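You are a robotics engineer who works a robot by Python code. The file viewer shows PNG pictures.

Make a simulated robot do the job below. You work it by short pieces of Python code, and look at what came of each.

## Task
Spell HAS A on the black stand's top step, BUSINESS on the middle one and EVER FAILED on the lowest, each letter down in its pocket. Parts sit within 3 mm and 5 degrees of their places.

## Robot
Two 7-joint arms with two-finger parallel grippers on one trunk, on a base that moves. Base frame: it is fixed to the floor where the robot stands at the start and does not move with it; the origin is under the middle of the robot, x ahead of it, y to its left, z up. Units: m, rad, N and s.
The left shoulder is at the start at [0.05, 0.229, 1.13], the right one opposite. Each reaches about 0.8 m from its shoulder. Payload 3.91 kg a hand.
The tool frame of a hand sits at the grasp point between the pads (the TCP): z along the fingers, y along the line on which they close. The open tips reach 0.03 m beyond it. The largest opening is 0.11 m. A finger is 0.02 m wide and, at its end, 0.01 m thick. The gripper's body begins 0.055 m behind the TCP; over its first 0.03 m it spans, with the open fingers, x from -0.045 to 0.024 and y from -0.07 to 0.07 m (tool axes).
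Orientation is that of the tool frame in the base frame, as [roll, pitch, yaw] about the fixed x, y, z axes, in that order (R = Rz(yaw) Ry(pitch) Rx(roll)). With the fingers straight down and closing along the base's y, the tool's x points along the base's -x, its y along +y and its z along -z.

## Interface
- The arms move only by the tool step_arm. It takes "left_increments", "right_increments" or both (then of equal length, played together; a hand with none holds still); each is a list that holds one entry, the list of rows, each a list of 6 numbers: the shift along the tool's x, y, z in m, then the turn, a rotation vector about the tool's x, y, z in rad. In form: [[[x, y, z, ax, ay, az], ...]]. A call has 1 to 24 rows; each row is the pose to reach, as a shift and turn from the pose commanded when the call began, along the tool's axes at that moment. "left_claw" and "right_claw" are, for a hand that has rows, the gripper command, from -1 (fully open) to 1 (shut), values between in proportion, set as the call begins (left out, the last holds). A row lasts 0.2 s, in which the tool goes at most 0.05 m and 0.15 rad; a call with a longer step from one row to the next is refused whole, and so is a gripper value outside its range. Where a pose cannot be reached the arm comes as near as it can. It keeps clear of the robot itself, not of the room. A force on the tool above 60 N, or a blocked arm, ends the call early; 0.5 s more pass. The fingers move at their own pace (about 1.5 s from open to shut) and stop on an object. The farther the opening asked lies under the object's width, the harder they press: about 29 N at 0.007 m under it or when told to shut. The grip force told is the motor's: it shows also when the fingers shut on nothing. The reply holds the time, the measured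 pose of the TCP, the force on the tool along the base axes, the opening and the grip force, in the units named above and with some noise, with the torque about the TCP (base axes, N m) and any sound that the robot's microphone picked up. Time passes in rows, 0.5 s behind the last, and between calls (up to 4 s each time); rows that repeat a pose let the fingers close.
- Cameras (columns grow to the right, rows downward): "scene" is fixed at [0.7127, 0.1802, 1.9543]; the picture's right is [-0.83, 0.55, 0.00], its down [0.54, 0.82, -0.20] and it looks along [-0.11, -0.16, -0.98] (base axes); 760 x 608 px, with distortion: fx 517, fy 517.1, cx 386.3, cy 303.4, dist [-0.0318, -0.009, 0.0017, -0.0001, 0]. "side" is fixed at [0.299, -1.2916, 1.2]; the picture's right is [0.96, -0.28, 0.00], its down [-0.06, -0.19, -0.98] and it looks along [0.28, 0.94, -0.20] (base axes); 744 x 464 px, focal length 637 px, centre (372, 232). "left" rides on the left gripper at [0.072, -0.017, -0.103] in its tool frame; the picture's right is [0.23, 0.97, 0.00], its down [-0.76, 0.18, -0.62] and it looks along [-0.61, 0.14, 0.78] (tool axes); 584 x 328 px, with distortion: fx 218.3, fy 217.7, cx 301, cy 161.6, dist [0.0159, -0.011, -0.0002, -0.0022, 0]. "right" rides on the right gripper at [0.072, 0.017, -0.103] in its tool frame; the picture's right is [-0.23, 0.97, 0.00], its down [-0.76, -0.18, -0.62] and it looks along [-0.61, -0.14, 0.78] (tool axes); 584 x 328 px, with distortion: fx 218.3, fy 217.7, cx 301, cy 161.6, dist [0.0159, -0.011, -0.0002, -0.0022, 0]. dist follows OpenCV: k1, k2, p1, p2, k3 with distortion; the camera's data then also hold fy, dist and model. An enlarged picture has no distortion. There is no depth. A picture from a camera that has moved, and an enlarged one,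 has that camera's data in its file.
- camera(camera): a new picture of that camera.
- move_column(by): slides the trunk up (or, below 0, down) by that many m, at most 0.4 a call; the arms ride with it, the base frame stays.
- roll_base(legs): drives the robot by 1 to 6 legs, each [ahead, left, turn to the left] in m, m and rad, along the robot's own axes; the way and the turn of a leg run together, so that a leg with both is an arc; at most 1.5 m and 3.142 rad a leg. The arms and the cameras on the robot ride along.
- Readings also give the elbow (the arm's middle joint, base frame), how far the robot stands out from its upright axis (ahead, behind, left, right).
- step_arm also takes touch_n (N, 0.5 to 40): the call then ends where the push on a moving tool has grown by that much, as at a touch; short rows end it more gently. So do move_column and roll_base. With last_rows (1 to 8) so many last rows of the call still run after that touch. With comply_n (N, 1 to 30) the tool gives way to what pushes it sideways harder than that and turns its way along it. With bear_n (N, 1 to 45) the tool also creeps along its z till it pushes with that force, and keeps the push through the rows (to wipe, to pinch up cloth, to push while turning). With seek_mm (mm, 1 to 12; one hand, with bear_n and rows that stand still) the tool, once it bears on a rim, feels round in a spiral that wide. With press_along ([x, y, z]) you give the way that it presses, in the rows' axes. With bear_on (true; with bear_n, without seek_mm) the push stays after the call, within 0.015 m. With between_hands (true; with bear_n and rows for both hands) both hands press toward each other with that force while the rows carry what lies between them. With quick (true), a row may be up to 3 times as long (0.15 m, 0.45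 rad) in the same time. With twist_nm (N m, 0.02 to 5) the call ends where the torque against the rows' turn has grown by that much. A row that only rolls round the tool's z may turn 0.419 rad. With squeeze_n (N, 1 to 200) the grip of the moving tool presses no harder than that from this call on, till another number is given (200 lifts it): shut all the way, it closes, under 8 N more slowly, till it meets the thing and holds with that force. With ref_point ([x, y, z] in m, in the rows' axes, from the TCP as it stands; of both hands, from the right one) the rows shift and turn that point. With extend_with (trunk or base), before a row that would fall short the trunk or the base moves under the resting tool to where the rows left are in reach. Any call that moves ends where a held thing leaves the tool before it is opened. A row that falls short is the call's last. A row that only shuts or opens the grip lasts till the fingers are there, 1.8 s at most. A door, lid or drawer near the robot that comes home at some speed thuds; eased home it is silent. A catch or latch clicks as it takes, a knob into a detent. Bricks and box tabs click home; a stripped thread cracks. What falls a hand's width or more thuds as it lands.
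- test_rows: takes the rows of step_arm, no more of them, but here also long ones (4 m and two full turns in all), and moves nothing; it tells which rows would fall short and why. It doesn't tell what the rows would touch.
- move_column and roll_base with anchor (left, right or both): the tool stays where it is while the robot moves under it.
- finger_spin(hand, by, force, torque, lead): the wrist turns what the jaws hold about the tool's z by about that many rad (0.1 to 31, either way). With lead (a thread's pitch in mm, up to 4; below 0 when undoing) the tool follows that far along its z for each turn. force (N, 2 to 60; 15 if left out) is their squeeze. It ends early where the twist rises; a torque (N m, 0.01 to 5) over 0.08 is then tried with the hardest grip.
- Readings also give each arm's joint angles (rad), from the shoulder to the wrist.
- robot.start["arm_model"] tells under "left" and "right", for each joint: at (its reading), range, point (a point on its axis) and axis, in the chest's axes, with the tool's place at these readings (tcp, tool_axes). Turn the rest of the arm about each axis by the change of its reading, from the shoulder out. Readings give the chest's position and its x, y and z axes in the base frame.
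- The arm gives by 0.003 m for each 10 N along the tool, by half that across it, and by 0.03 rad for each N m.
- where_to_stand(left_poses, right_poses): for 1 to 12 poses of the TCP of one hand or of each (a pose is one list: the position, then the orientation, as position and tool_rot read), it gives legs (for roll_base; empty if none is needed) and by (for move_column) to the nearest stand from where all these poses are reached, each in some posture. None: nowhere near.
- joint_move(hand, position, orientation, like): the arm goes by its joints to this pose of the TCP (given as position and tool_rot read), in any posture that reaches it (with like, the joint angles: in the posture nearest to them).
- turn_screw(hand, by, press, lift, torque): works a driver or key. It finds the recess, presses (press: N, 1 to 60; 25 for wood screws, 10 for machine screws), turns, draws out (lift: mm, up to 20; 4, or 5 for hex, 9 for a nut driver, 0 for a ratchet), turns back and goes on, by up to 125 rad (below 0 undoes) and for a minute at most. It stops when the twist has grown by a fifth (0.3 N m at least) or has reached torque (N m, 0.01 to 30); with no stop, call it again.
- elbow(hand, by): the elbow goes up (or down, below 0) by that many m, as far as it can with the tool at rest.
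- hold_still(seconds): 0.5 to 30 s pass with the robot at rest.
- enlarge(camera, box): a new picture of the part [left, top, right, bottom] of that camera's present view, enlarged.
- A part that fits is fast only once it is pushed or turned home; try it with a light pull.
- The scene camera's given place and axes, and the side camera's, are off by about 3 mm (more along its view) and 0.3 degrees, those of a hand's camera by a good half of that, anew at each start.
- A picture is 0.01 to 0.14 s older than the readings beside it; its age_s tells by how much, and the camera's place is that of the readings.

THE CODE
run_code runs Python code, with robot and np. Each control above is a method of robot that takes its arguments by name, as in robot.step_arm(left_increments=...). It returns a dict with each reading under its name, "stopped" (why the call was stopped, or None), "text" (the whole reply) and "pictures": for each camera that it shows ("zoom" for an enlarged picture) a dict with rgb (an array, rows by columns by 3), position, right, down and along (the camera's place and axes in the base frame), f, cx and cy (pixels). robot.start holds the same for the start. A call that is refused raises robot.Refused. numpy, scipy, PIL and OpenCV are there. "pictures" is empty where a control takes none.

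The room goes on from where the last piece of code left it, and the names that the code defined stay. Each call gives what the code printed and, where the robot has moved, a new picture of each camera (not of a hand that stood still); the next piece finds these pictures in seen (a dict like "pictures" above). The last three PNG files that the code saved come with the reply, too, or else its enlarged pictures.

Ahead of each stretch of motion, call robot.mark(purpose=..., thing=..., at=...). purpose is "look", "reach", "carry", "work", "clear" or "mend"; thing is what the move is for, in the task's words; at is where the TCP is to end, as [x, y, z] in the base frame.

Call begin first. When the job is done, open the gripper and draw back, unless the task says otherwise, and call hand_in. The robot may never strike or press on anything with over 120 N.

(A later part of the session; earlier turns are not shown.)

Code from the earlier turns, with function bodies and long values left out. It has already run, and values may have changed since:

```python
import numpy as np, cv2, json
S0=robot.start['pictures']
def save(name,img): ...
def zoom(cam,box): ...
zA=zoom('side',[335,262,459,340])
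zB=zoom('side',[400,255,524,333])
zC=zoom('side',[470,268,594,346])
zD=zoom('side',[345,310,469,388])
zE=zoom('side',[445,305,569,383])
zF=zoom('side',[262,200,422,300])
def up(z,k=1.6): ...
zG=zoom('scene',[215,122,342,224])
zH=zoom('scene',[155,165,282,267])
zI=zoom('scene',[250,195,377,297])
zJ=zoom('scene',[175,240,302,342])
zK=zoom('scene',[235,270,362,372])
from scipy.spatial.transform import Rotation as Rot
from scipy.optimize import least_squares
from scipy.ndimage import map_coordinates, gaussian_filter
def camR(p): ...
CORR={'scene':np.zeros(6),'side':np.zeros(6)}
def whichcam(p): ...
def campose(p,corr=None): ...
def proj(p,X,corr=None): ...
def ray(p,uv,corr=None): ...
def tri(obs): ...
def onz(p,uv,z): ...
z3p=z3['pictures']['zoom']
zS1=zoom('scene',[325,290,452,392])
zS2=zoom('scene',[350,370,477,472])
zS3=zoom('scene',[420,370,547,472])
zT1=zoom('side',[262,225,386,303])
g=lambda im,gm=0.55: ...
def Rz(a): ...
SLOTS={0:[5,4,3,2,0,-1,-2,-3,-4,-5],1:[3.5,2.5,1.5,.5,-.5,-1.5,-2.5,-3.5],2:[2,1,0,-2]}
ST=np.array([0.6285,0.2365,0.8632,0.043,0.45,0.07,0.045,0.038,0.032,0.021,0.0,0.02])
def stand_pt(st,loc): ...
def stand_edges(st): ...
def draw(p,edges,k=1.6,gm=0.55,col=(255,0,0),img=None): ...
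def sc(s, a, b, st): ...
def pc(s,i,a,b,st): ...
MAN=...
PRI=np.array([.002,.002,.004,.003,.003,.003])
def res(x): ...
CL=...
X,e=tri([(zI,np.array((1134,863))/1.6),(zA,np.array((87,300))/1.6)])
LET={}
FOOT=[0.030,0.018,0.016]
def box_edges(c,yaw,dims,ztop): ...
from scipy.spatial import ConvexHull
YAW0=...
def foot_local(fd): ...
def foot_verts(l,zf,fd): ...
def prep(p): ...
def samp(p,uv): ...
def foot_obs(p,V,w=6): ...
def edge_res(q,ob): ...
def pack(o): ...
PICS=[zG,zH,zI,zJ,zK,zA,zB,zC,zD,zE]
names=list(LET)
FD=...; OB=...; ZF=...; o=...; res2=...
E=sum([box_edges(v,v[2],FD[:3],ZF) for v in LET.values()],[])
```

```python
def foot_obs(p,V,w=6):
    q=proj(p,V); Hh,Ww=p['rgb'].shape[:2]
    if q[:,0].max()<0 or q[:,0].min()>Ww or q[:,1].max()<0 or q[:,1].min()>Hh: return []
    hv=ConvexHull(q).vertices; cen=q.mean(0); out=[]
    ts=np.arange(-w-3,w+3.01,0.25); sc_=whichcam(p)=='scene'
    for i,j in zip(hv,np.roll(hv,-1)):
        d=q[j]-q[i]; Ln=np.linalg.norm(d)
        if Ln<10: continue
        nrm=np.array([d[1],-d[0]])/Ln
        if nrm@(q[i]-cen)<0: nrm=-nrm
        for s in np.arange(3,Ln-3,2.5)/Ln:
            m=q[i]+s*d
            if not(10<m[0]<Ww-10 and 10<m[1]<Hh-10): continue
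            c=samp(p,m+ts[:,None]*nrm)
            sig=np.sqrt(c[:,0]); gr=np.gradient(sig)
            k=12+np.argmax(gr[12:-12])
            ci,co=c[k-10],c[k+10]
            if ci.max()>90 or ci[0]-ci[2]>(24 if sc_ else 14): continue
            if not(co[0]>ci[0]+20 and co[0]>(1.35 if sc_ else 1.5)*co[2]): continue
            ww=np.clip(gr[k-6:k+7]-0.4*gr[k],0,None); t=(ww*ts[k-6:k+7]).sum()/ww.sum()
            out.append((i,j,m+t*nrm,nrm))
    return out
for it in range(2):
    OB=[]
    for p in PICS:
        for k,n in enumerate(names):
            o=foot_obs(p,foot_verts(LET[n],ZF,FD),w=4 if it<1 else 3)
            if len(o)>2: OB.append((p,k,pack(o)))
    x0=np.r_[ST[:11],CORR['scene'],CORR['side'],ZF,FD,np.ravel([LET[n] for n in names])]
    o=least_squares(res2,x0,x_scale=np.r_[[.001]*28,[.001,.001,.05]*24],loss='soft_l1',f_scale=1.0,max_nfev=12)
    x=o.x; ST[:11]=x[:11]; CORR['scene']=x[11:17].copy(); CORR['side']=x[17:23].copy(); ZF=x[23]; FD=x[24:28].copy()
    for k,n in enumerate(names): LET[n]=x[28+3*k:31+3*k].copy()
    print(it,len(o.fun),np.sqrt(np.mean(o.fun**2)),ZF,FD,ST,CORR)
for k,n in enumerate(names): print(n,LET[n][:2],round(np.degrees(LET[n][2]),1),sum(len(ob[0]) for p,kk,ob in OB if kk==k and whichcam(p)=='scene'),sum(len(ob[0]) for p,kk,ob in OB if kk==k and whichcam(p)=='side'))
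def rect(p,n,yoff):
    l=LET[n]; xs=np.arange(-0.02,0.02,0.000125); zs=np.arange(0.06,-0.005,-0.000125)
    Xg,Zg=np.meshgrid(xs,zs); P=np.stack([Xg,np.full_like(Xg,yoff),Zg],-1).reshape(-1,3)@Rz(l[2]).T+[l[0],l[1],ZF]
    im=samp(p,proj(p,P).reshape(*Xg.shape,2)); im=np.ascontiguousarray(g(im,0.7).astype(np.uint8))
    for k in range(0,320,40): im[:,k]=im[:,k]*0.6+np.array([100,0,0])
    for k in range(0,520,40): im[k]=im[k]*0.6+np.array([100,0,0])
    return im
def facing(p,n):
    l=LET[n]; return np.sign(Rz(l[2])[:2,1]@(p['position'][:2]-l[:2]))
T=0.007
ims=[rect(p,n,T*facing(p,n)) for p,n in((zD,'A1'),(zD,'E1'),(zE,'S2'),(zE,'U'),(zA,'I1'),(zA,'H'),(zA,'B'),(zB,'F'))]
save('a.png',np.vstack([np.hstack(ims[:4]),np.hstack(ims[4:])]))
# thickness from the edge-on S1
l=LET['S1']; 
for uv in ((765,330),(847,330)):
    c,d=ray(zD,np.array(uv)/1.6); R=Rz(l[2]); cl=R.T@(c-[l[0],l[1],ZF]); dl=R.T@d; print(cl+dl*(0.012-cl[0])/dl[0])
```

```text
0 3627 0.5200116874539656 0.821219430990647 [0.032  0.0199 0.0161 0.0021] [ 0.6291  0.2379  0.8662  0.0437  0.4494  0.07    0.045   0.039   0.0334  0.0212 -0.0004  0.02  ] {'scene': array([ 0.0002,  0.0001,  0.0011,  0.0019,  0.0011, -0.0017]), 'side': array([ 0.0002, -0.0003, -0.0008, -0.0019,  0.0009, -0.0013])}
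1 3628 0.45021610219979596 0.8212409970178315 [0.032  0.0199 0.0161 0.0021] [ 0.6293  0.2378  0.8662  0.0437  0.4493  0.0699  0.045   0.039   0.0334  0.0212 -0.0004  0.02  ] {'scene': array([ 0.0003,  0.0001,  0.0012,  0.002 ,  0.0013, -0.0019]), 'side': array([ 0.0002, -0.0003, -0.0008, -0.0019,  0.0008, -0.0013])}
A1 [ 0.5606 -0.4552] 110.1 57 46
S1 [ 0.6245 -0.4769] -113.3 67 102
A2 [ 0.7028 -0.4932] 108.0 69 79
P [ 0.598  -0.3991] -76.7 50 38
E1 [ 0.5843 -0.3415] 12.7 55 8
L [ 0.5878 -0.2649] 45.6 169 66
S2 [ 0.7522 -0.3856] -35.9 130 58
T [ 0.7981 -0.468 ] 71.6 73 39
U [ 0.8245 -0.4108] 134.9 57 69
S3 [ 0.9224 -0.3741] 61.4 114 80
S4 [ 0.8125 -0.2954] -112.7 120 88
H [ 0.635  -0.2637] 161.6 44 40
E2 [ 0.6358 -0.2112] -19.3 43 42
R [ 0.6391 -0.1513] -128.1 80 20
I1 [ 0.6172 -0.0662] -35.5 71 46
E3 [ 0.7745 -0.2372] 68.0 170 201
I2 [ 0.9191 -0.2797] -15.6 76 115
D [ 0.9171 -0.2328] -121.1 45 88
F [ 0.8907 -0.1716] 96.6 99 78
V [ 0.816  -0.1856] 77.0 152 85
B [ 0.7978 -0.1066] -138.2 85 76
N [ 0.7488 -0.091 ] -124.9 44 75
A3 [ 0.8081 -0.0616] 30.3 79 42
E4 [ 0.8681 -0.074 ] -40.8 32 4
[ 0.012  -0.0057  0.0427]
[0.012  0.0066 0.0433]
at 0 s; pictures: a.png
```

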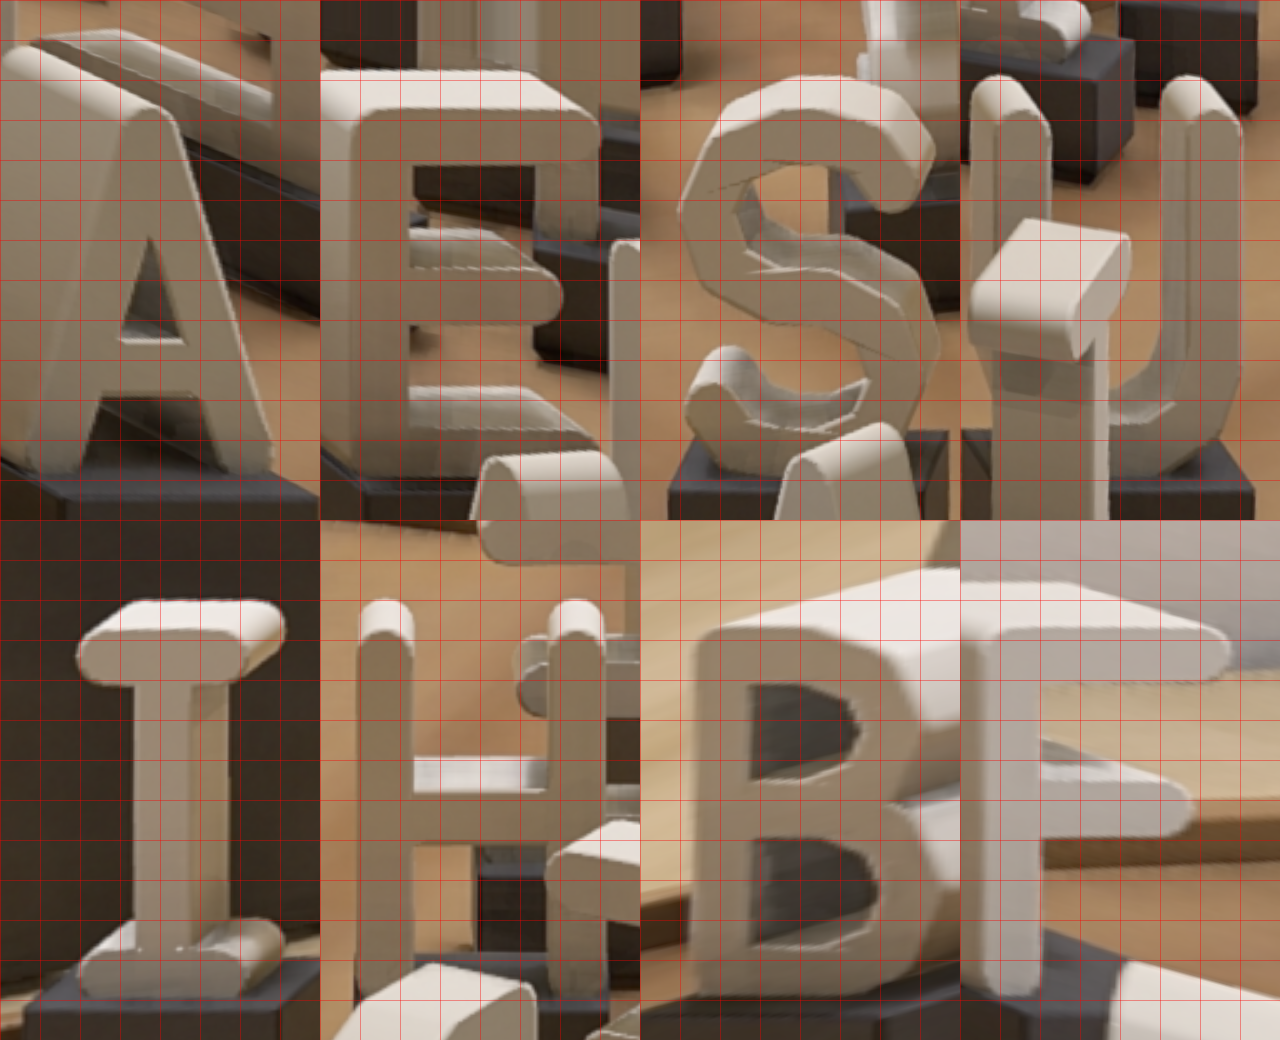

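```python
zb=zoom('scene',[380,60,680,340]); zg=zoom('side',[175,95,315,240]); zr=zoom('scene',[345,20,472,140])
save('a.png',g(up(zb)));save('b.png',g(up(zg)));save('c.png',g(up(zr)))
for uv in ((296,102),(565,453),(370,604),(114,223)): print(onz(S0['scene'],uv,0.801))
def down_rot(yaw_x): # tool x direction = yaw_x
    c,s=np.cos(yaw_x),np.sin(yaw_x); return np.array([[c,s,0],[s,-c,0],[0,0,-1.]])
def rpy(R): return Rot.from_matrix(R).as_euler('xyz')
for P in ([[0.922,-0.374,0.87,*rpy(down_rot(LET['S3'][2]))]],[[0.922,-0.374,0.87,*rpy(down_rot(LET['S3'][2]+np.pi))]],[[0.55,0.43,0.87,*rpy(down_rot(-1.53))]],[[0.7,0.32,0.96,*rpy(down_rot(-1.53))]]):
    r=robot.where_to_stand(right_poses=[list(map(float,p)) for p in P]); print(r['text'])
```

```text
[ 0.4894 -0.5619  0.801 ]
[0.4478 0.4756 0.801 ]
[0.9632 0.4924 0.801 ]
[ 1.0156 -0.5339  0.801 ]
legs: [[0.15, -0.225, 0.0], [0.0, 0.0, 1.047]]
by: 0.0
legs: [[0.15, -0.225, 0.0], [0.0, 0.0, 1.047]]
by: 0.0
legs: [[0.0, 0.15, 0.0], [0.0, 0.0, 1.047]]
by: 0.0
legs: [[0.15, 0.075, 0.0], [0.0, 0.0, 1.047]]
by: 0.0
at 0 s; pictures: scene, side, a.png, b.png, c.png
```

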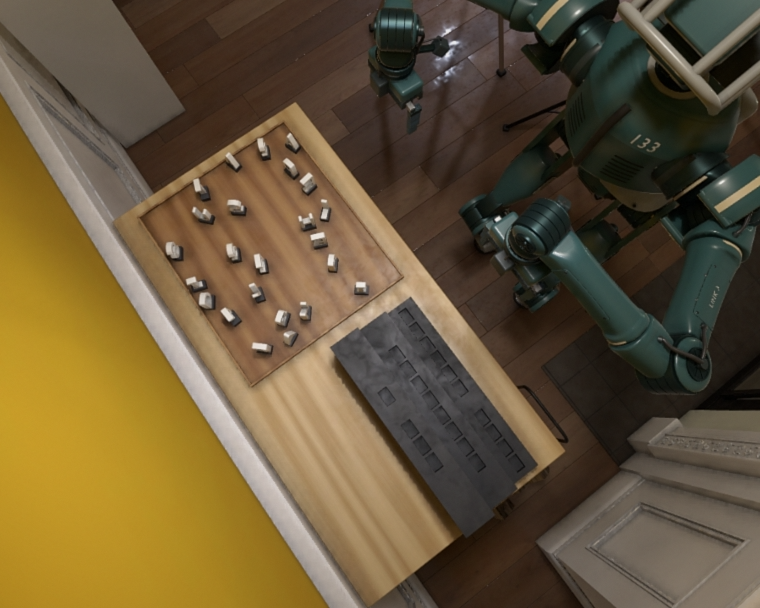

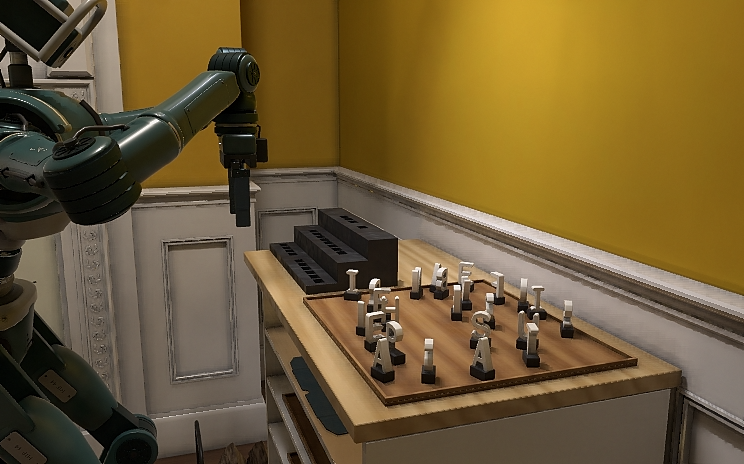

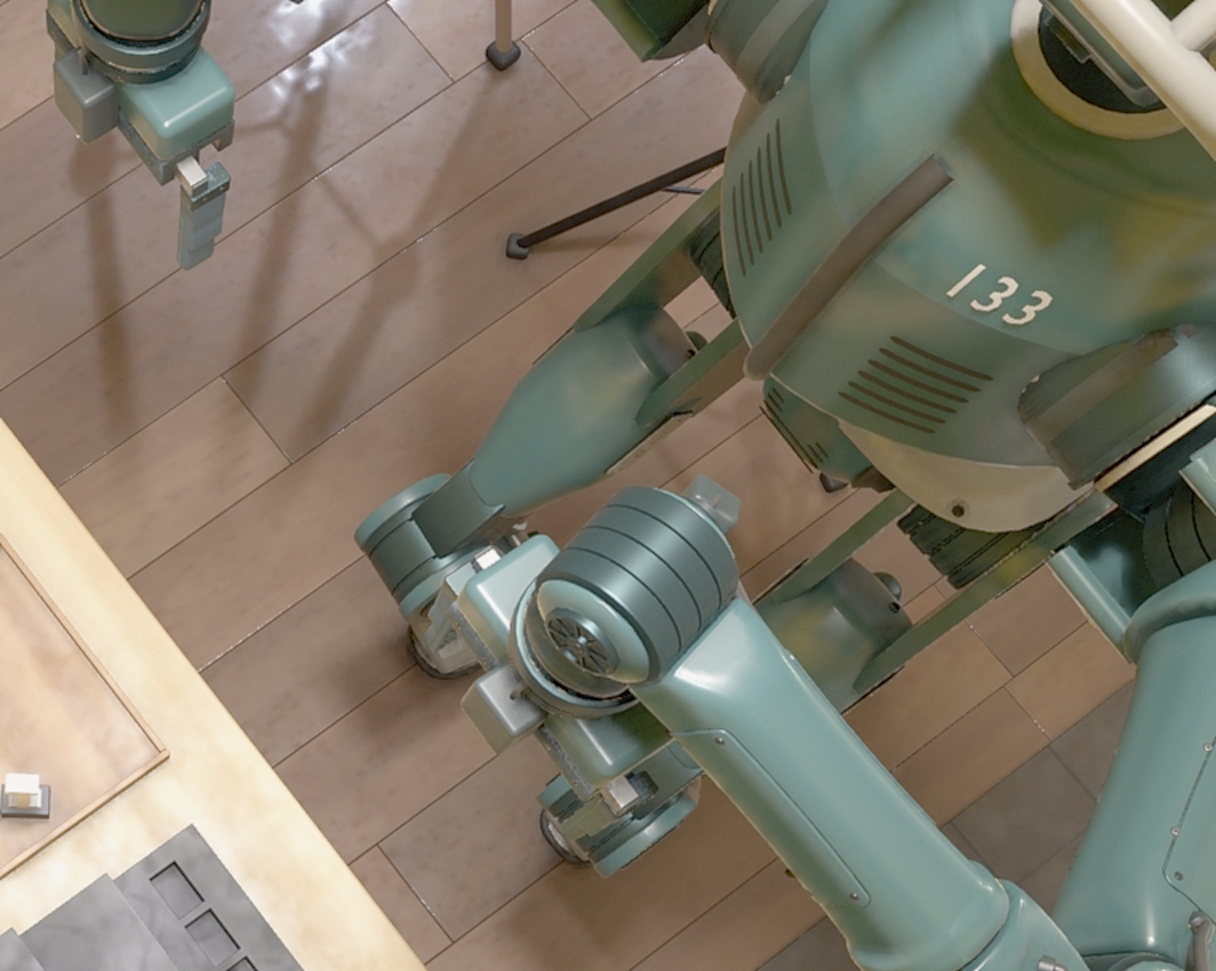

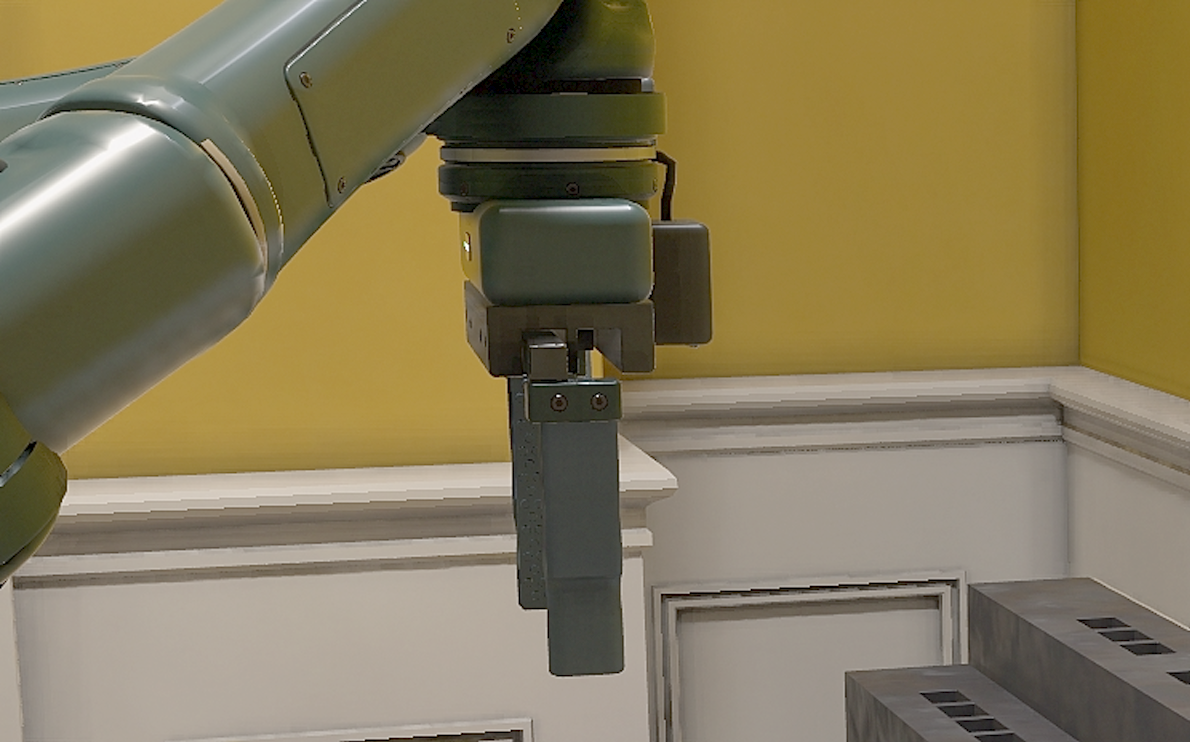

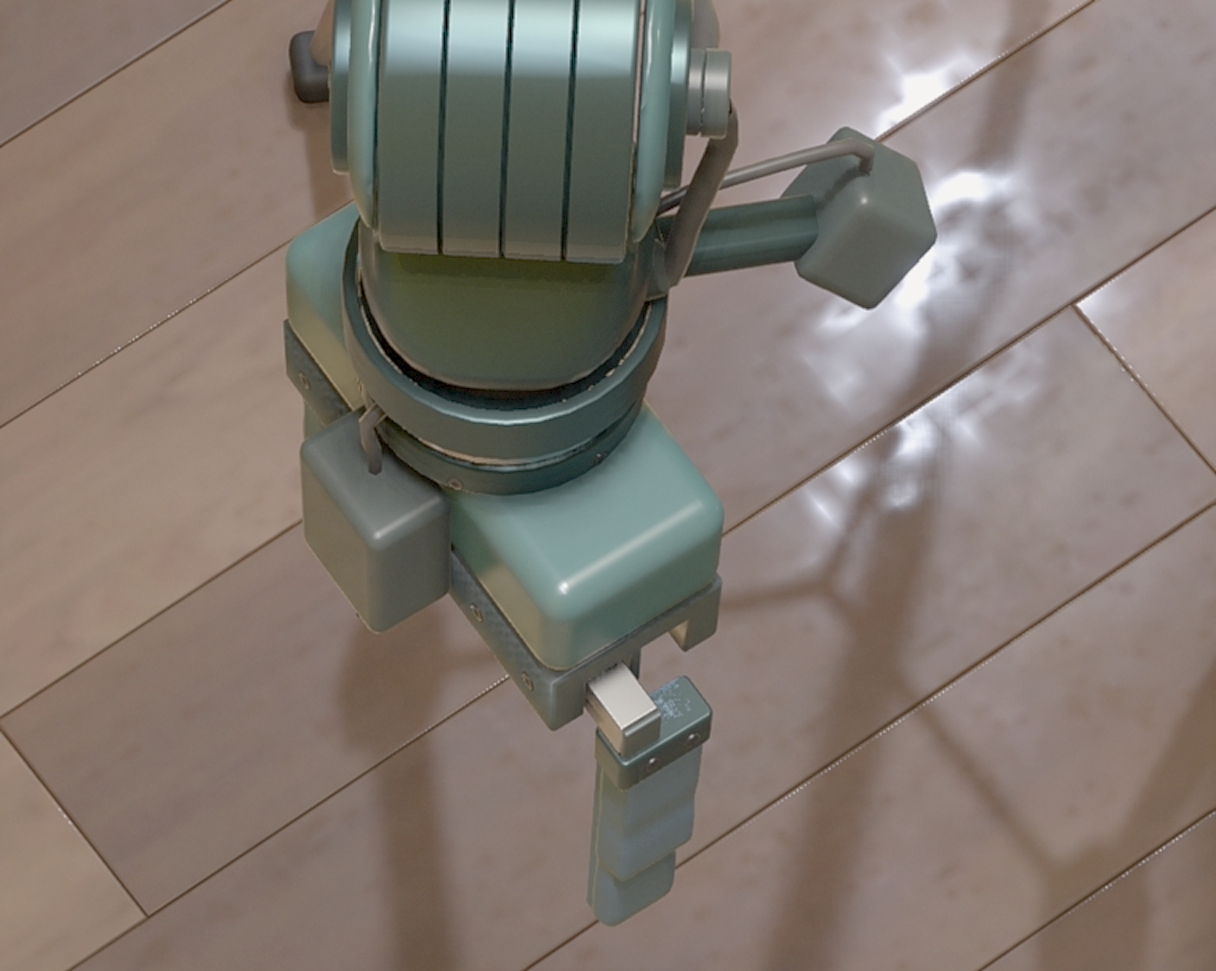

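```python
for n,uv,z in (('trip1',(502,57),0.01),('trip2',(517,247),0.01),('trip3',(830,484),0.01),('wheelR',(440,655),0.06),('wheelL',(570,835),0.06)):
    print(n,onz(zb,np.array(uv)/1.6,z))
print('knee',tri([(zb,np.array((400,540))/1.6),(S0['side'],(135,445))]))
print('door',onz(S0['scene'],(537,542),0),onz(S0['scene'],(620,468),0),'hearth',onz(S0['scene'],(543,366),0),onz(S0['scene'],(620,465),0), 'shelf',onz(S0['scene'],(185,110),0))
print('log holder',tri([(S0['scene'],(525,387)),(S0['side'],(197,421))]))
z1=zoom('side',[0,230,372,464]); z2_=zoom('scene',[480,300,760,560]); z3_=zoom('scene',[440,0,760,260])
save('a.png',g(up(z1)));save('b.png',g(up(z2_)));save('c.png',g(cv2.resize(S0['left']['rgb'],None,fx=2,fy=2)))
```

```text
trip1 [-0.4604 -0.7046  0.01  ]
trip2 [-0.3228 -0.486   0.01  ]
trip3 [-0.4481 -0.0347  0.01  ]
wheelR [ 0.0738 -0.1117  0.06  ]
wheelL [0.0758 0.1356 0.06  ]
knee (array([ 0.1985, -0.131 ,  0.5767]), [np.float64(0.01785015536938032), np.float64(0.01785015536938033)])
door [0.5323 0.8699 0.    ] [0.128  0.8371 0.    ] hearth [0.1403 0.3819 0.    ] [0.1215 0.8288 0.    ] shelf [ 0.7424 -1.3109  0.    ]
log holder (array([0.3104, 0.3681, 0.357 ]), [np.float64(0.018634070689071438), np.float64(0.018634070689071247)])
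at 0 s; pictures: a.png, b.png, c.png
```

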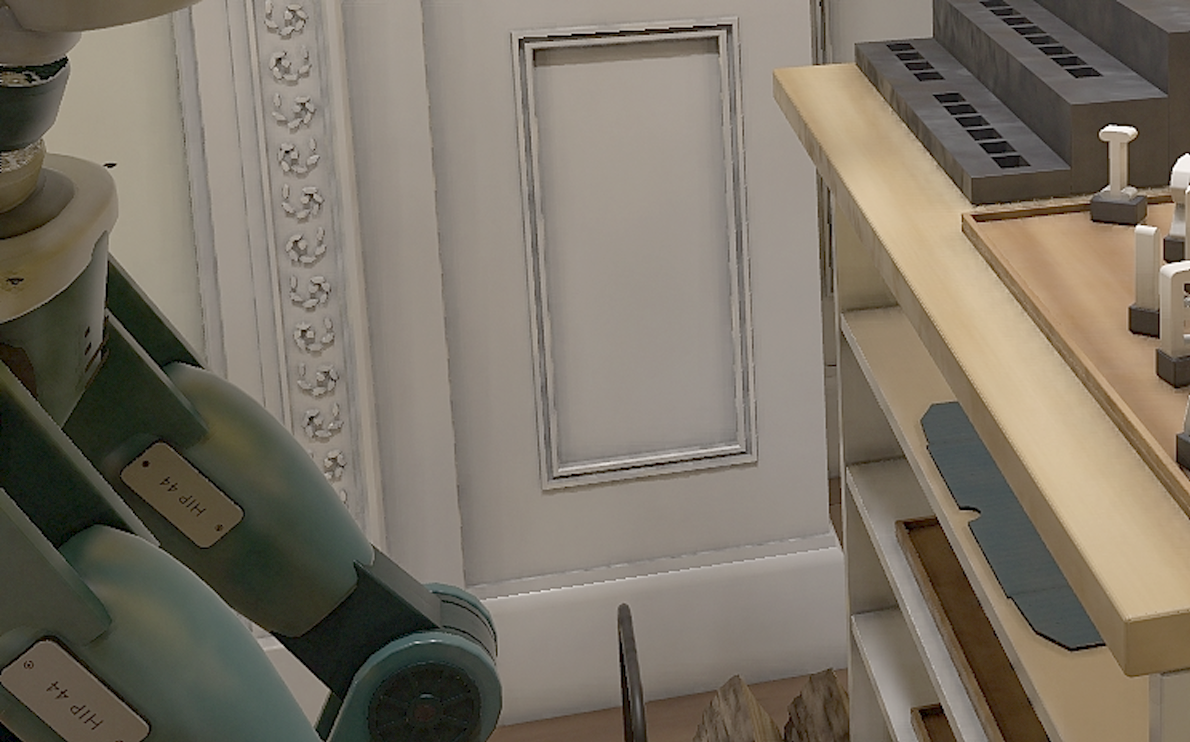

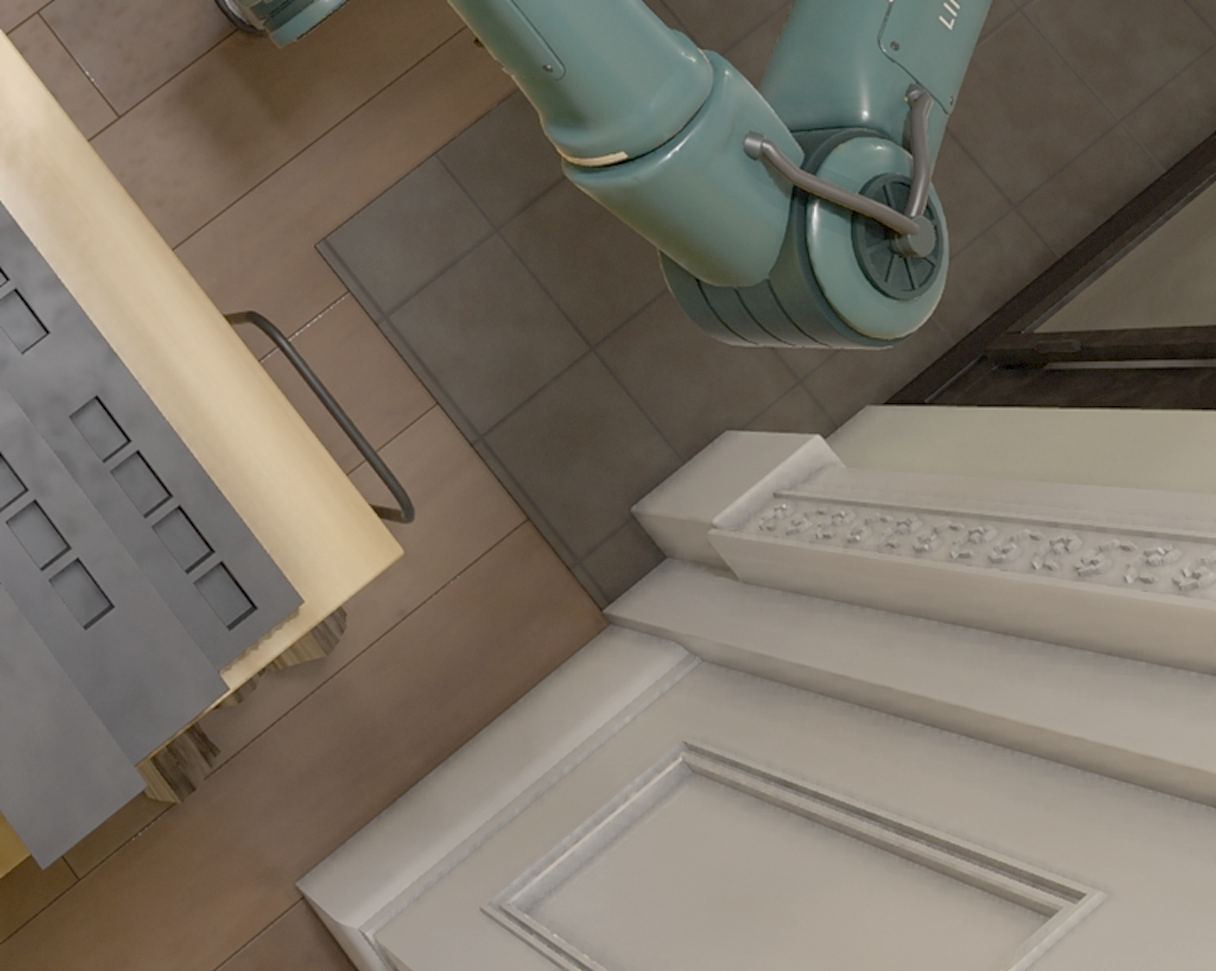

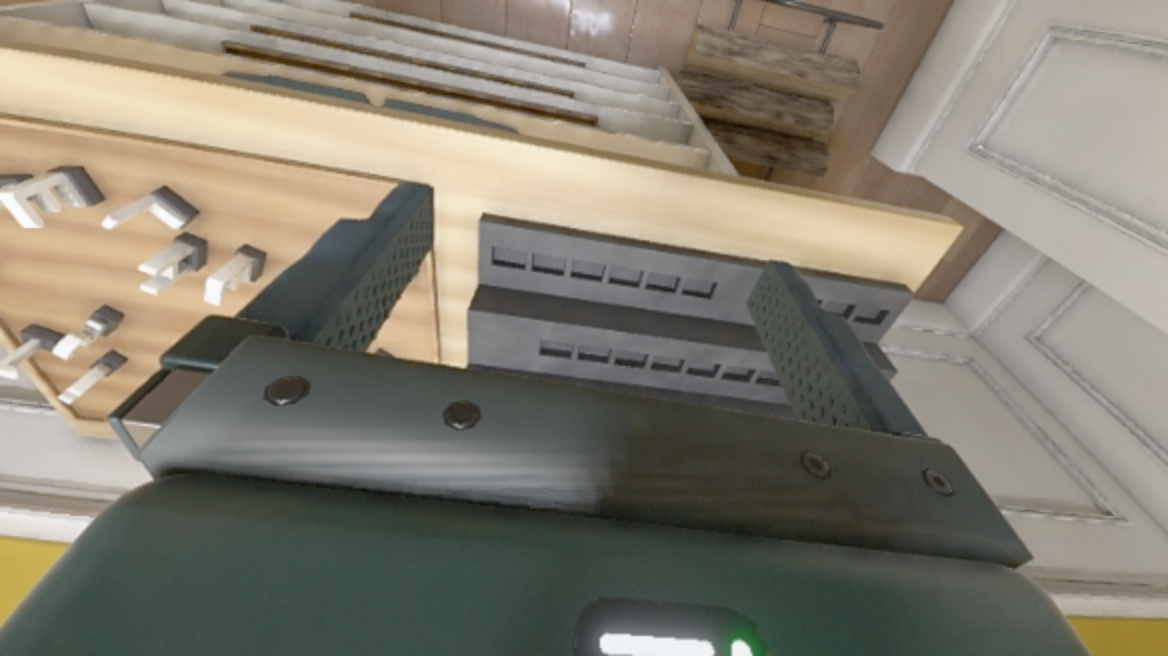

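```python
def onplane(p,uv,n,d0):
    c,d=ray(p,uv); n=np.array(n,float); return c+d*(d0-n@c)/(n@d)
for y in (0.06,0.09,0.12): print('kneeL',onplane(z1,np.array((427,712))/1.6,[0,1,0],y),onplane(z1,np.array((502,700))/1.6,[0,1,0],y))
for uv in ((357,535),(400,607),(410,490),(447,478),(603,877),(537,797),(690,805)): print(uv,onz(zb,np.array(uv)/1.6,0.46))
# cabinet body front: right side panel front edge in side view, on plane y=-0.53
print('body',onplane(z1,np.array((1149,690))/1.6,[0,1,0],-0.54),'top',onplane(z1,np.array((1125,622))/1.6,[0,0,1],0.801),onplane(z1,np.array((1125,673))/1.6,[0,1,0],-0.562))
print('left panel',tri([(z1,np.array((842,312))/1.6),(S0['left'],(708/2,155/2))]), onz(S0['left'],(665/2,68/2),0.0))
AM=robot.start['arm_model']
def fk(q,side='right',all_=False):
    m=AM[side]; R=np.eye(3); t=np.zeros(3); pts=[]; axs=[]
    for i in range(7):
        p=np.array(m['point'][i]); a=np.array(m['axis'][i]); a=a/np.linalg.norm(a)
        pts.append(R@p+t); axs.append(R@a)
        Ri=Rot.from_rotvec(a*(q[i]-m['at'][i])).as_matrix()
        t=t+R@(p-Ri@p); R=R@Ri
    P=R@np.array(m['tcp'])+t; Rt=R@np.array(m['tool_axes']).T
    return (P,Rt,np.array(pts),np.array(axs)) if all_ else (P,Rt)
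P,Rt,pts,axs=fk(np.zeros(7),all_=True); print(P,Rt,pts,axs,sep='\n')
P,Rt,pts,axs=fk(np.zeros(7),'left',all_=True); print(P,Rt,pts,axs,sep='\n')
```

```text
kneeL [0.1602 0.06   0.4598] [0.2089 0.06   0.4607]
kneeL [0.1571 0.09   0.4434] [0.2069 0.09   0.4443]
kneeL [0.154 0.12  0.427] [0.2049 0.12   0.4279]
(357, 535) [ 0.2048 -0.1829  0.46  ]
(400, 607) [ 0.2122 -0.1061  0.46  ]
(410, 490) [ 0.1401 -0.1914  0.46  ]
(447, 478) [ 0.1055 -0.1822  0.46  ]
(603, 877) [0.2087 0.1907 0.46  ]
(537, 797) [0.214  0.1019 0.46  ]
(690, 805) [0.1073 0.1817 0.46  ]
body [ 0.5058 -0.54    0.751 ] top [ 0.4874 -0.5713  0.801 ] [ 0.4897 -0.562   0.7734]
left panel (array([0.4715, 0.2437, 0.6511]), [np.float64(0.0007152518428120215), np.float64(0.0007152518428120751)]) [0.4704 0.2655 0.    ]
[ 0.05   -0.2291 -0.8   ]
[[-1.     -0.0001  0.    ]
 [-0.0001  1.     -0.0001]
 [-0.     -0.0001 -1.    ]]
[[ 0.05   -0.1646  0.    ]
 [ 0.05   -0.229   0.    ]
 [ 0.05   -0.229  -0.093 ]
 [ 0.0699 -0.229  -0.31  ]
 [ 0.0499 -0.229  -0.4061]
 [ 0.05   -0.229  -0.61  ]
 [ 0.05   -0.229  -0.665 ]]
[[ 0.     -1.      0.    ]
 [-1.      0.     -0.0001]
 [ 0.0001  0.0001 -1.    ]
 [ 0.0001 -1.     -0.    ]
 [-0.     -0.     -1.    ]
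 [ 0.0002 -1.      0.0001]
 [ 0.     -0.0001 -1.    ]]
[ 0.05    0.2289 -0.8   ]
[[-1.      0.0001 -0.0001]
 [ 0.0001  1.     -0.    ]
 [ 0.0001 -0.     -1.    ]]
[[ 0.05    0.1646  0.    ]
 [ 0.05    0.229   0.    ]
 [ 0.05    0.229  -0.093 ]
 [ 0.0701  0.229  -0.31  ]
 [ 0.0501  0.229  -0.4061]
 [ 0.0501  0.229  -0.61  ]
 [ 0.0501  0.2289 -0.665 ]]
[[ 0.     -1.      0.    ]
 [ 1.      0.      0.    ]
 [-0.      0.      1.    ]
 [-0.     -1.      0.    ]
 [ 0.      0.      1.    ]
 [-0.     -1.      0.    ]
 [ 0.0001  0.      1.    ]]
at 0 s; pictures: none, as the robot has not moved
```

```python
LIM=np.array(AM['right']['range'])
SH=np.array([0.05,-0.229,0.])
def Ry(a): c,s=np.cos(a),np.sin(a); return np.array([[c,0,s],[0,1,0],[-s,0,c]])
def Rx(a): c,s=np.cos(a),np.sin(a); return np.array([[1,0,0],[0,c,-s],[0,s,c]])
EL0=np.array([0.02,0,-0.31]); FO0=np.array([-0.02,0,-0.30]); RT0=np.diag([-1.,1,-1])
q4s=np.linspace(0.14,2.6,500); d4s=np.array([np.linalg.norm(EL0+Ry(-a)@FO0) for a in q4s])
def ik(P,Rt,sw):
    """chest frame; sw = swivel: 0 elbow outward horizontal, + up"""
    W=P-Rt[:,2]*0.19-SH; d=np.linalg.norm(W)
    if d>d4s[0] or d<d4s[-1]: return None
    q4=np.interp(d,d4s[::-1],q4s[::-1]); W0=EL0+Ry(-q4)@FO0
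    a0=W0/d; e0=EL0-a0*(EL0@a0); e0/=np.linalg.norm(e0)
    a=W/d; o=np.cross(a,[0,0,1.]); o/=np.linalg.norm(o); u=np.cross(o,a); e=np.cos(sw)*o+np.sin(sw)*u
    Rs=np.c_[a,e,np.cross(a,e)]@np.c_[a0,e0,np.cross(a0,e0)].T
    A=-Rot.from_matrix(Rs).as_euler('YXZ'); sols=[]
    Rw=(Rs@Ry(-q4)).T@Rt@RT0.T
    B=-Rot.from_matrix(Rw).as_euler('ZYZ')
    wrap=lambda x:(x+np.pi)%(2*np.pi)-np.pi
    for s in (A,wrap(np.array([A[0]+np.pi,np.pi-A[1],A[2]+np.pi]))):
        for w in (B,wrap(np.array([B[0]+np.pi,-B[1],B[2]+np.pi]))):
            if w[1]>0: sols.append(np.r_[s,q4,w])
    mg=[np.min(np.minimum(q-LIM[:,0],LIM[:,1]-q)[:6]) for q in sols]
    k=int(np.argmax(mg)); return sols[k],mg[k],SH+Rs@EL0
q0=np.array(AM['right']['at']); P,Rt=fk(q0)
for sw in (0,-.2,-.4): print(ik(P,Rt,sw))
print(q0)
def pocket(s,i): return stand_pt(ST,[(s-1)*ST[5]+0*ST[10],i*ST[7],(s-1)*ST[6]])
def tochest(P,R,base,h=1.13):
    Rb=Rz(base[2]); return Rb.T@(P-[base[0],base[1],h]),Rb.T@R
POSES={n:np.array([l[0],l[1],0.869]) for n,l in LET.items() if n not in 'PT'}
for s in range(3):
    for i in (SLOTS[s][0],SLOTS[s][-1]): POSES[f'p{s}_{i}']=pocket(s,i)+[0,0,0.054]
def report(base,h=1.13):
    print('base',base,'shoulder',Rz(base[2])@SH+[base[0],base[1],h])
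    for n,P in POSES.items():
        Pc,Rc=tochest(P,down_rot(0),base,h); s=''
        for sw in np.radians(np.arange(-60,91,10)):
            r=ik(Pc,Rc,sw); s+='.' if r is None else ('x' if r[1]<0 else str(min(9,int(r[1]*20))))
        print(f'{n:8s}',s,round(np.linalg.norm(Pc-Rc[:,2]*.19-SH),3))
report((0.167,-0.059,np.radians(60))); report((0.165,-0.04,np.radians(50)))
```

```text
(array([ 2.0659,  1.1868, -1.7524,  2.0389, -1.28  ,  1.7361, -2.2817]), np.float64(0.2710069110900619), array([ 0.17  , -0.5091,  0.0607]))
(array([ 1.6238,  1.1734, -1.2335,  2.0389, -1.3701,  1.9037, -2.2383]), np.float64(0.10340303952518948), array([ 0.1868, -0.5075,  0.0139]))
(array([ 1.2868,  1.0854, -0.8189,  2.0389, -1.459 ,  2.0744, -2.209 ]), np.float64(-0.06727384735831521), array([ 0.2051, -0.4964, -0.031 ]))
[ 1.3959  1.1252 -0.9573  2.0389 -1.4254  2.0099 -2.2183]
base (0.167, -0.059, np.float64(1.0471975511965976)) shoulder [ 0.3903 -0.1302  1.13  ]
A1       xxx2xxxxxxxxxxx1 0.374
S1       xx01xxxxxxxxx023 0.424
A2       x021xxxxx0123456 0.484
E1       xxx1xxxxxxxxxx01 0.296
L        xxx10xxxxxxx0111 0.249
S2       xx13111233445667 0.449
U        0135566778899999 0.522
S3       4567899999999999 0.59
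S4       xx13567788888877 0.459
H        xxx10xxxx0012222 0.288
E2       xxx11x0122222221 0.268
R        xxx1222222222222 0.26
I1       xxx1111111111111 0.246
E3       xx02556778877654 0.405
I2       2346789999999999 0.554
D        1245778999999999 0.541
F        x124678999999986 0.507
V        xx13589999998765 0.435
B        xx02569999998643 0.414
N        xxx2569999997533 0.368
A3       xx03585999997531 0.429
E4       x024689999999753 0.486
p0_5     456789999952xxxx 0.586
p0_-5    xxx1111111111xxx 0.254
p1_3.5   013467999851xxxx 0.556
p1_-3.5  xxx0368868630xxx 0.338
p2_2     xx1246799730xxxx 0.544
p2_-2    xxx025795642xxxx 0.429
base (0.165, -0.04, np.float64(0.8726646259971648)) shoulder [ 0.3726 -0.1489  1.13  ]
A1       xxx2xxxxxxxxx023 0.366
S1       xx02xxxxx0012345 0.42
A2       x023223344566778 0.482
E1       xxx10xxxxx001222 0.295
L        xxx11x0111111111 0.255
S2       xx13566778888777 0.453
U        0235789999999999 0.527
S3       4678999995123210 0.598
S4       x013689999999876 0.469
H        xxx1223444444332 0.295
E2       xxx1333333333323 0.28
R        xxx1333333333333 0.276
I1       xxx12222222221xx 0.268
E3       xx03589999998656 0.418
I2       3456799939998754 0.566
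D        2346799927887654 0.555
F        0235789959998764 0.524
V        xx13586999998642 0.451
B        xx03589999997420 0.433
N        xx0257999998631x 0.387
A3       xx1358995998631x 0.45
E4       x124689953566420 0.506
p0_5     122233332222xxxx 0.609
p0_-5    xxx133333332xxxx 0.279
p1_3.5   234568999963xxxx 0.58
p1_-3.5  xxx036996431xxxx 0.363
p2_2     012346799952xxxx 0.569
p2_-2    xxx02579941xxxxx 0.455
at 0 s; pictures: none, as the robot has not moved
```

```python
def score(base,h,verbose=False):
    worst=9; lowest=9; far=0
    for n,P in POSES.items():
        for dz in (0,0.085 if n[0]!='p' else 0.06):
            Pc,Rc=tochest(P+[0,0,dz],down_rot(0),base,h); best=-9; lo=9
            for sw in np.radians(np.arange(-80,11,5)):
                r=ik(Pc,Rc,sw)
                if r is None: continue
                best=max(best,r[1])
                if r[1]>0: lo=min(lo,r[2][2]+h)
            d=np.linalg.norm(Pc-Rc[:,2]*.19-SH); far=max(far,d); worst=min(worst,best); lowest=min(lowest,lo)
            if verbose: print(n,dz,round(best,2),round(lo,3),round(d,3))
    return round(worst,2),round(lowest,3),round(far,3)
for psi in (50,55,60,65,70):
    a=np.radians(psi); kx=0.21*np.cos(a)+0.19*np.sin(a); bx=0.438-kx
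    for h in (1.13,1.17,1.21):
        S=Rz(a)@SH; base=(bx,-0.128-S[1],a)
        print(psi,h,np.round(base,3),round(bx+S[0],3),score(base,h))
```

```text
50 1.13 [ 0.157 -0.019  0.873] 0.365 (-9, np.float64(0.942), np.float64(0.613))
50 1.17 [ 0.157 -0.019  0.873] 0.365 (-9, np.float64(0.948), np.float64(0.619))
50 1.21 [ 0.157 -0.019  0.873] 0.365 (-9, np.float64(0.949), np.float64(0.628))
55 1.13 [ 0.162 -0.038  0.96 ] 0.378 (np.float64(-0.04), np.float64(0.941), np.float64(0.602))
55 1.17 [ 0.162 -0.038  0.96 ] 0.378 (np.float64(0.02), np.float64(0.948), np.float64(0.608))
55 1.21 [ 0.162 -0.038  0.96 ] 0.378 (-9, np.float64(0.95), np.float64(0.616))
60 1.13 [ 0.168 -0.057  1.047] 0.392 (np.float64(-0.05), np.float64(0.942), np.float64(0.589))
60 1.17 [ 0.168 -0.057  1.047] 0.392 (np.float64(0.02), np.float64(0.946), np.float64(0.595))
60 1.21 [ 0.168 -0.057  1.047] 0.392 (np.float64(0.06), np.float64(0.949), np.float64(0.604))
65 1.13 [ 0.177 -0.077  1.134] 0.406 (np.float64(-0.05), np.float64(0.942), np.float64(0.58))
65 1.17 [ 0.177 -0.077  1.134] 0.406 (np.float64(-0.02), np.float64(0.946), np.float64(0.586))
65 1.21 [ 0.177 -0.077  1.134] 0.406 (np.float64(0.01), np.float64(0.95), np.float64(0.594))
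70 1.13 [ 0.188 -0.097  1.222] 0.42 (np.float64(-0.07), np.float64(0.943), np.float64(0.576))
70 1.17 [ 0.188 -0.097  1.222] 0.42 (np.float64(-0.06), np.float64(0.947), np.float64(0.582))
70 1.21 [ 0.188 -0.097  1.222] 0.42 (np.float64(-0.03), np.float64(0.948), np.float64(0.591))
at 0 s; pictures: none, as the robot has not moved
```

```python
BASE=(0.180,-0.050,np.radians(58)); HH=1.19
print(Rz(BASE[2])@SH+[BASE[0],BASE[1],HH], score(BASE,HH))
def lowik(P,R,base=None,h=None):
    Pc,Rc=tochest(P,R,base or BASE,h or HH); best=None
    for sw in np.radians(np.arange(-80,31,2)):
        r=ik(Pc,Rc,sw)
        if r is None: continue
        if r[1]>0.02: return r[0],r[2],sw
        if best is None or r[1]>best[0]: best=(r[1],r[0],r[2],sw)
    return best[1:] if best else None
YS=ST[3]-np.pi/2
for n,P in POSES.items():
    yaw=LET[n][2] if n in LET else YS
    q,el,sw=lowik(P,down_rot(yaw)); q2=lowik(P,down_rot(yaw+np.pi))[0]
    print(f'{n:8s}',round(np.degrees(yaw)),np.round(q,2),round(q2[6],2),np.round(Rz(BASE[2])@el+[BASE[0],BASE[1],HH],2),round(np.degrees(sw)))
```

```text
[ 0.4007 -0.1289  1.19  ] (np.float64(0.01), np.float64(0.948), np.float64(0.592))
A1       110 [-0.7   0.02  1.77  1.91 -2.39  1.97 -2.39] 0.75 [ 0.32 -0.31  0.96] -48
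S1       -113 [-0.65  0.24  1.76  1.69 -2.49  1.97  1.49] -1.66 [ 0.38 -0.33  0.96] -54
A2       108 [-0.44  0.51  1.83  1.41 -2.81  1.98 -2.54] 0.6 [ 0.48 -0.32  0.96] -72
E1       13 [-0.72 -0.02  1.49  2.21 -2.35  1.97 -0.29] 2.85 [ 0.3  -0.31  0.95] -44
L        46 [-0.72 -0.    1.26  2.37 -2.39  1.98 -0.59] 2.55 [ 0.31 -0.31  0.95] -44
S2       -36 [-0.48  0.5   1.47  1.6  -2.56  1.97  0.43] -2.71 [ 0.48 -0.32  0.96] -58
U        135 [-0.26  0.73  1.5   1.2  -2.82  1.9  -2.75] 0.39 [ 0.56 -0.29  0.98] -72
S3       61 [ 0.01  1.05  1.2   0.65 -2.83  1.66 -1.41] 1.73 [ 0.64 -0.27  1.05] -72
S4       -113 [-0.28  0.61  1.22  1.55 -2.63  1.99  1.96] -1.19 [ 0.53 -0.28  0.95] -62
H        162 [-0.7   0.17  1.22  2.25 -2.36  1.98 -2.54] 0.6 [ 0.36 -0.33  0.95] -44
E2       -19 [-0.68  0.23  1.06  2.32 -2.37  1.98  0.82] -2.33 [ 0.38 -0.33  0.95] -44
R        -128 [-0.64  0.36  0.85  2.35 -2.38  1.98  2.97] -0.18 [ 0.42 -0.33  0.95] -44
I1       -36 [-0.51  0.53  0.49  2.39 -2.4   1.98  1.73] -1.41 [ 0.48 -0.31  0.95] -44
E3       68 [-0.42  0.55  1.08  1.8  -2.45  1.98 -0.9 ] 2.24 [ 0.5  -0.3   0.95] -52
I2       -16 [ 0.1   0.87  1.04  0.99 -2.83  1.81  0.14] -3.0 [ 0.63 -0.24  1.01] -72
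D        -121 [ 0.15  0.81  0.94  1.09 -2.82  1.85  2.09] -1.06 [ 0.62 -0.22  0.99] -72
F        97 [ 0.16  0.7   0.85  1.3  -2.82  1.94 -1.57] 1.57 [ 0.61 -0.2   0.97] -72
V        77 [-0.22  0.64  0.91  1.67 -2.52  1.98 -1.  ] 2.14 [ 0.55 -0.27  0.95] -56
B        -138 [-0.17  0.67  0.68  1.76 -2.45  1.97  3.02] -0.12 [ 0.56 -0.26  0.96] -52
N        -125 [-0.29  0.64  0.64  1.96 -2.39  1.98  2.95] -0.19 [ 0.54 -0.28  0.95] -48
A3       30 [-0.03  0.69  0.53  1.7  -2.49  1.97  0.14] -3.0 [ 0.58 -0.23  0.96] -54
E4       -41 [ 0.24  0.63  0.62  1.42 -2.77  1.98  1.08] -2.06 [ 0.6  -0.17  0.96] -70
p0_5     -87 [ 1.05 -0.16 -0.45  0.64 -2.83  1.67  2.93] -0.21 [0.5  0.13 1.06] -72
p0_-5    -87 [-0.1   0.75 -0.13  2.36 -2.34  1.98 -3.1 ] 0.04 [ 0.58 -0.24  0.96] -42
p1_3.5   -87 [ 0.97  0.03 -0.36  0.99 -2.81  1.9   2.84] -0.3 [0.54 0.1  1.03] -72
p1_-3.5  -87 [ 0.34  0.87 -0.31  2.1  -2.12  1.97 -3.1 ] 0.05 [ 0.64 -0.18  1.  ] -36
p2_2     -87 [ 1.02  0.3  -0.48  1.13 -2.53  1.99  2.83] -0.31 [0.61 0.05 1.05] -58
p2_-2    -87 [ 0.75  0.86 -0.54  1.75 -2.03  1.96  3.07] -0.07 [ 0.68 -0.12  1.05] -34
at 0 s; pictures: none, as the robot has not moved
```

```python
LAST=robot.start
def meas(r=None):
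    r=r or LAST; return np.array(r['right_position'],float),Rot.from_euler('xyz',r['right_tool_rot']).as_matrix()
def rows_from(P0,R0,poses):
    return [[float(v) for v in np.r_[R0.T@(P-P0),Rot.from_matrix(R0.T@R).as_rotvec()]] for P,R in poses]
def emu(P,yaw,base=None,h=None):
    Pc,Rc=tochest(np.array(P),down_rot(yaw),base or BASE,h or HH); return Pc+[0,0,1.13],Rc
YP=ST[3]+np.pi/2
def wrap(a): return (a+np.pi)%(2*np.pi)-np.pi
def trial(n,s,i,yaw,base=None,h=None):
    P0,R0=meas(); base=base or BASE
    L=np.array([*LET[n][:2],0.869]); K=pocket(s,i)+[0,0,0.054]; ys=np.pi+base[2]
    mid=np.array([max(0.66,(L[0]+K[0])/2),-0.1,1.0])
    W=[(mid,(ys+yaw)/2),(L+[0,0,.085],yaw),(L,yaw),(L+[0,0,.085],yaw),(mid,(yaw+YP)/2),(K+[0,0,.07],YP),(K,YP)]
    r=robot.test_rows(right_increments=[rows_from(P0,R0,[emu(P,y,base,h) for P,y in W])])
    return r
r=trial('H',2,2,np.radians(161.6-180)); print(r)
```

```text
{'stopped': None, 'text': 'right hand would fall short: row 2, 3, 4, 5, 6 (row 2: joint 7 at its end (1 is at the shoulder); short by 0.082 m and 1.92 rad; another posture of the arm reaches the last pose; with extend_with the robot looks for a place from which the rows are in reach)', 'right hand would fall short': 'row 2, 3, 4, 5, 6 (row 2: joint 7 at its end (1 is at the shoulder); short by 0.082 m and 1.92 rad; another posture of the arm reaches the last pose; with extend_with the robot looks for a place from which the rows are in reach)', 'pictures': {}}
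at 0 s; pictures: scene, side
```

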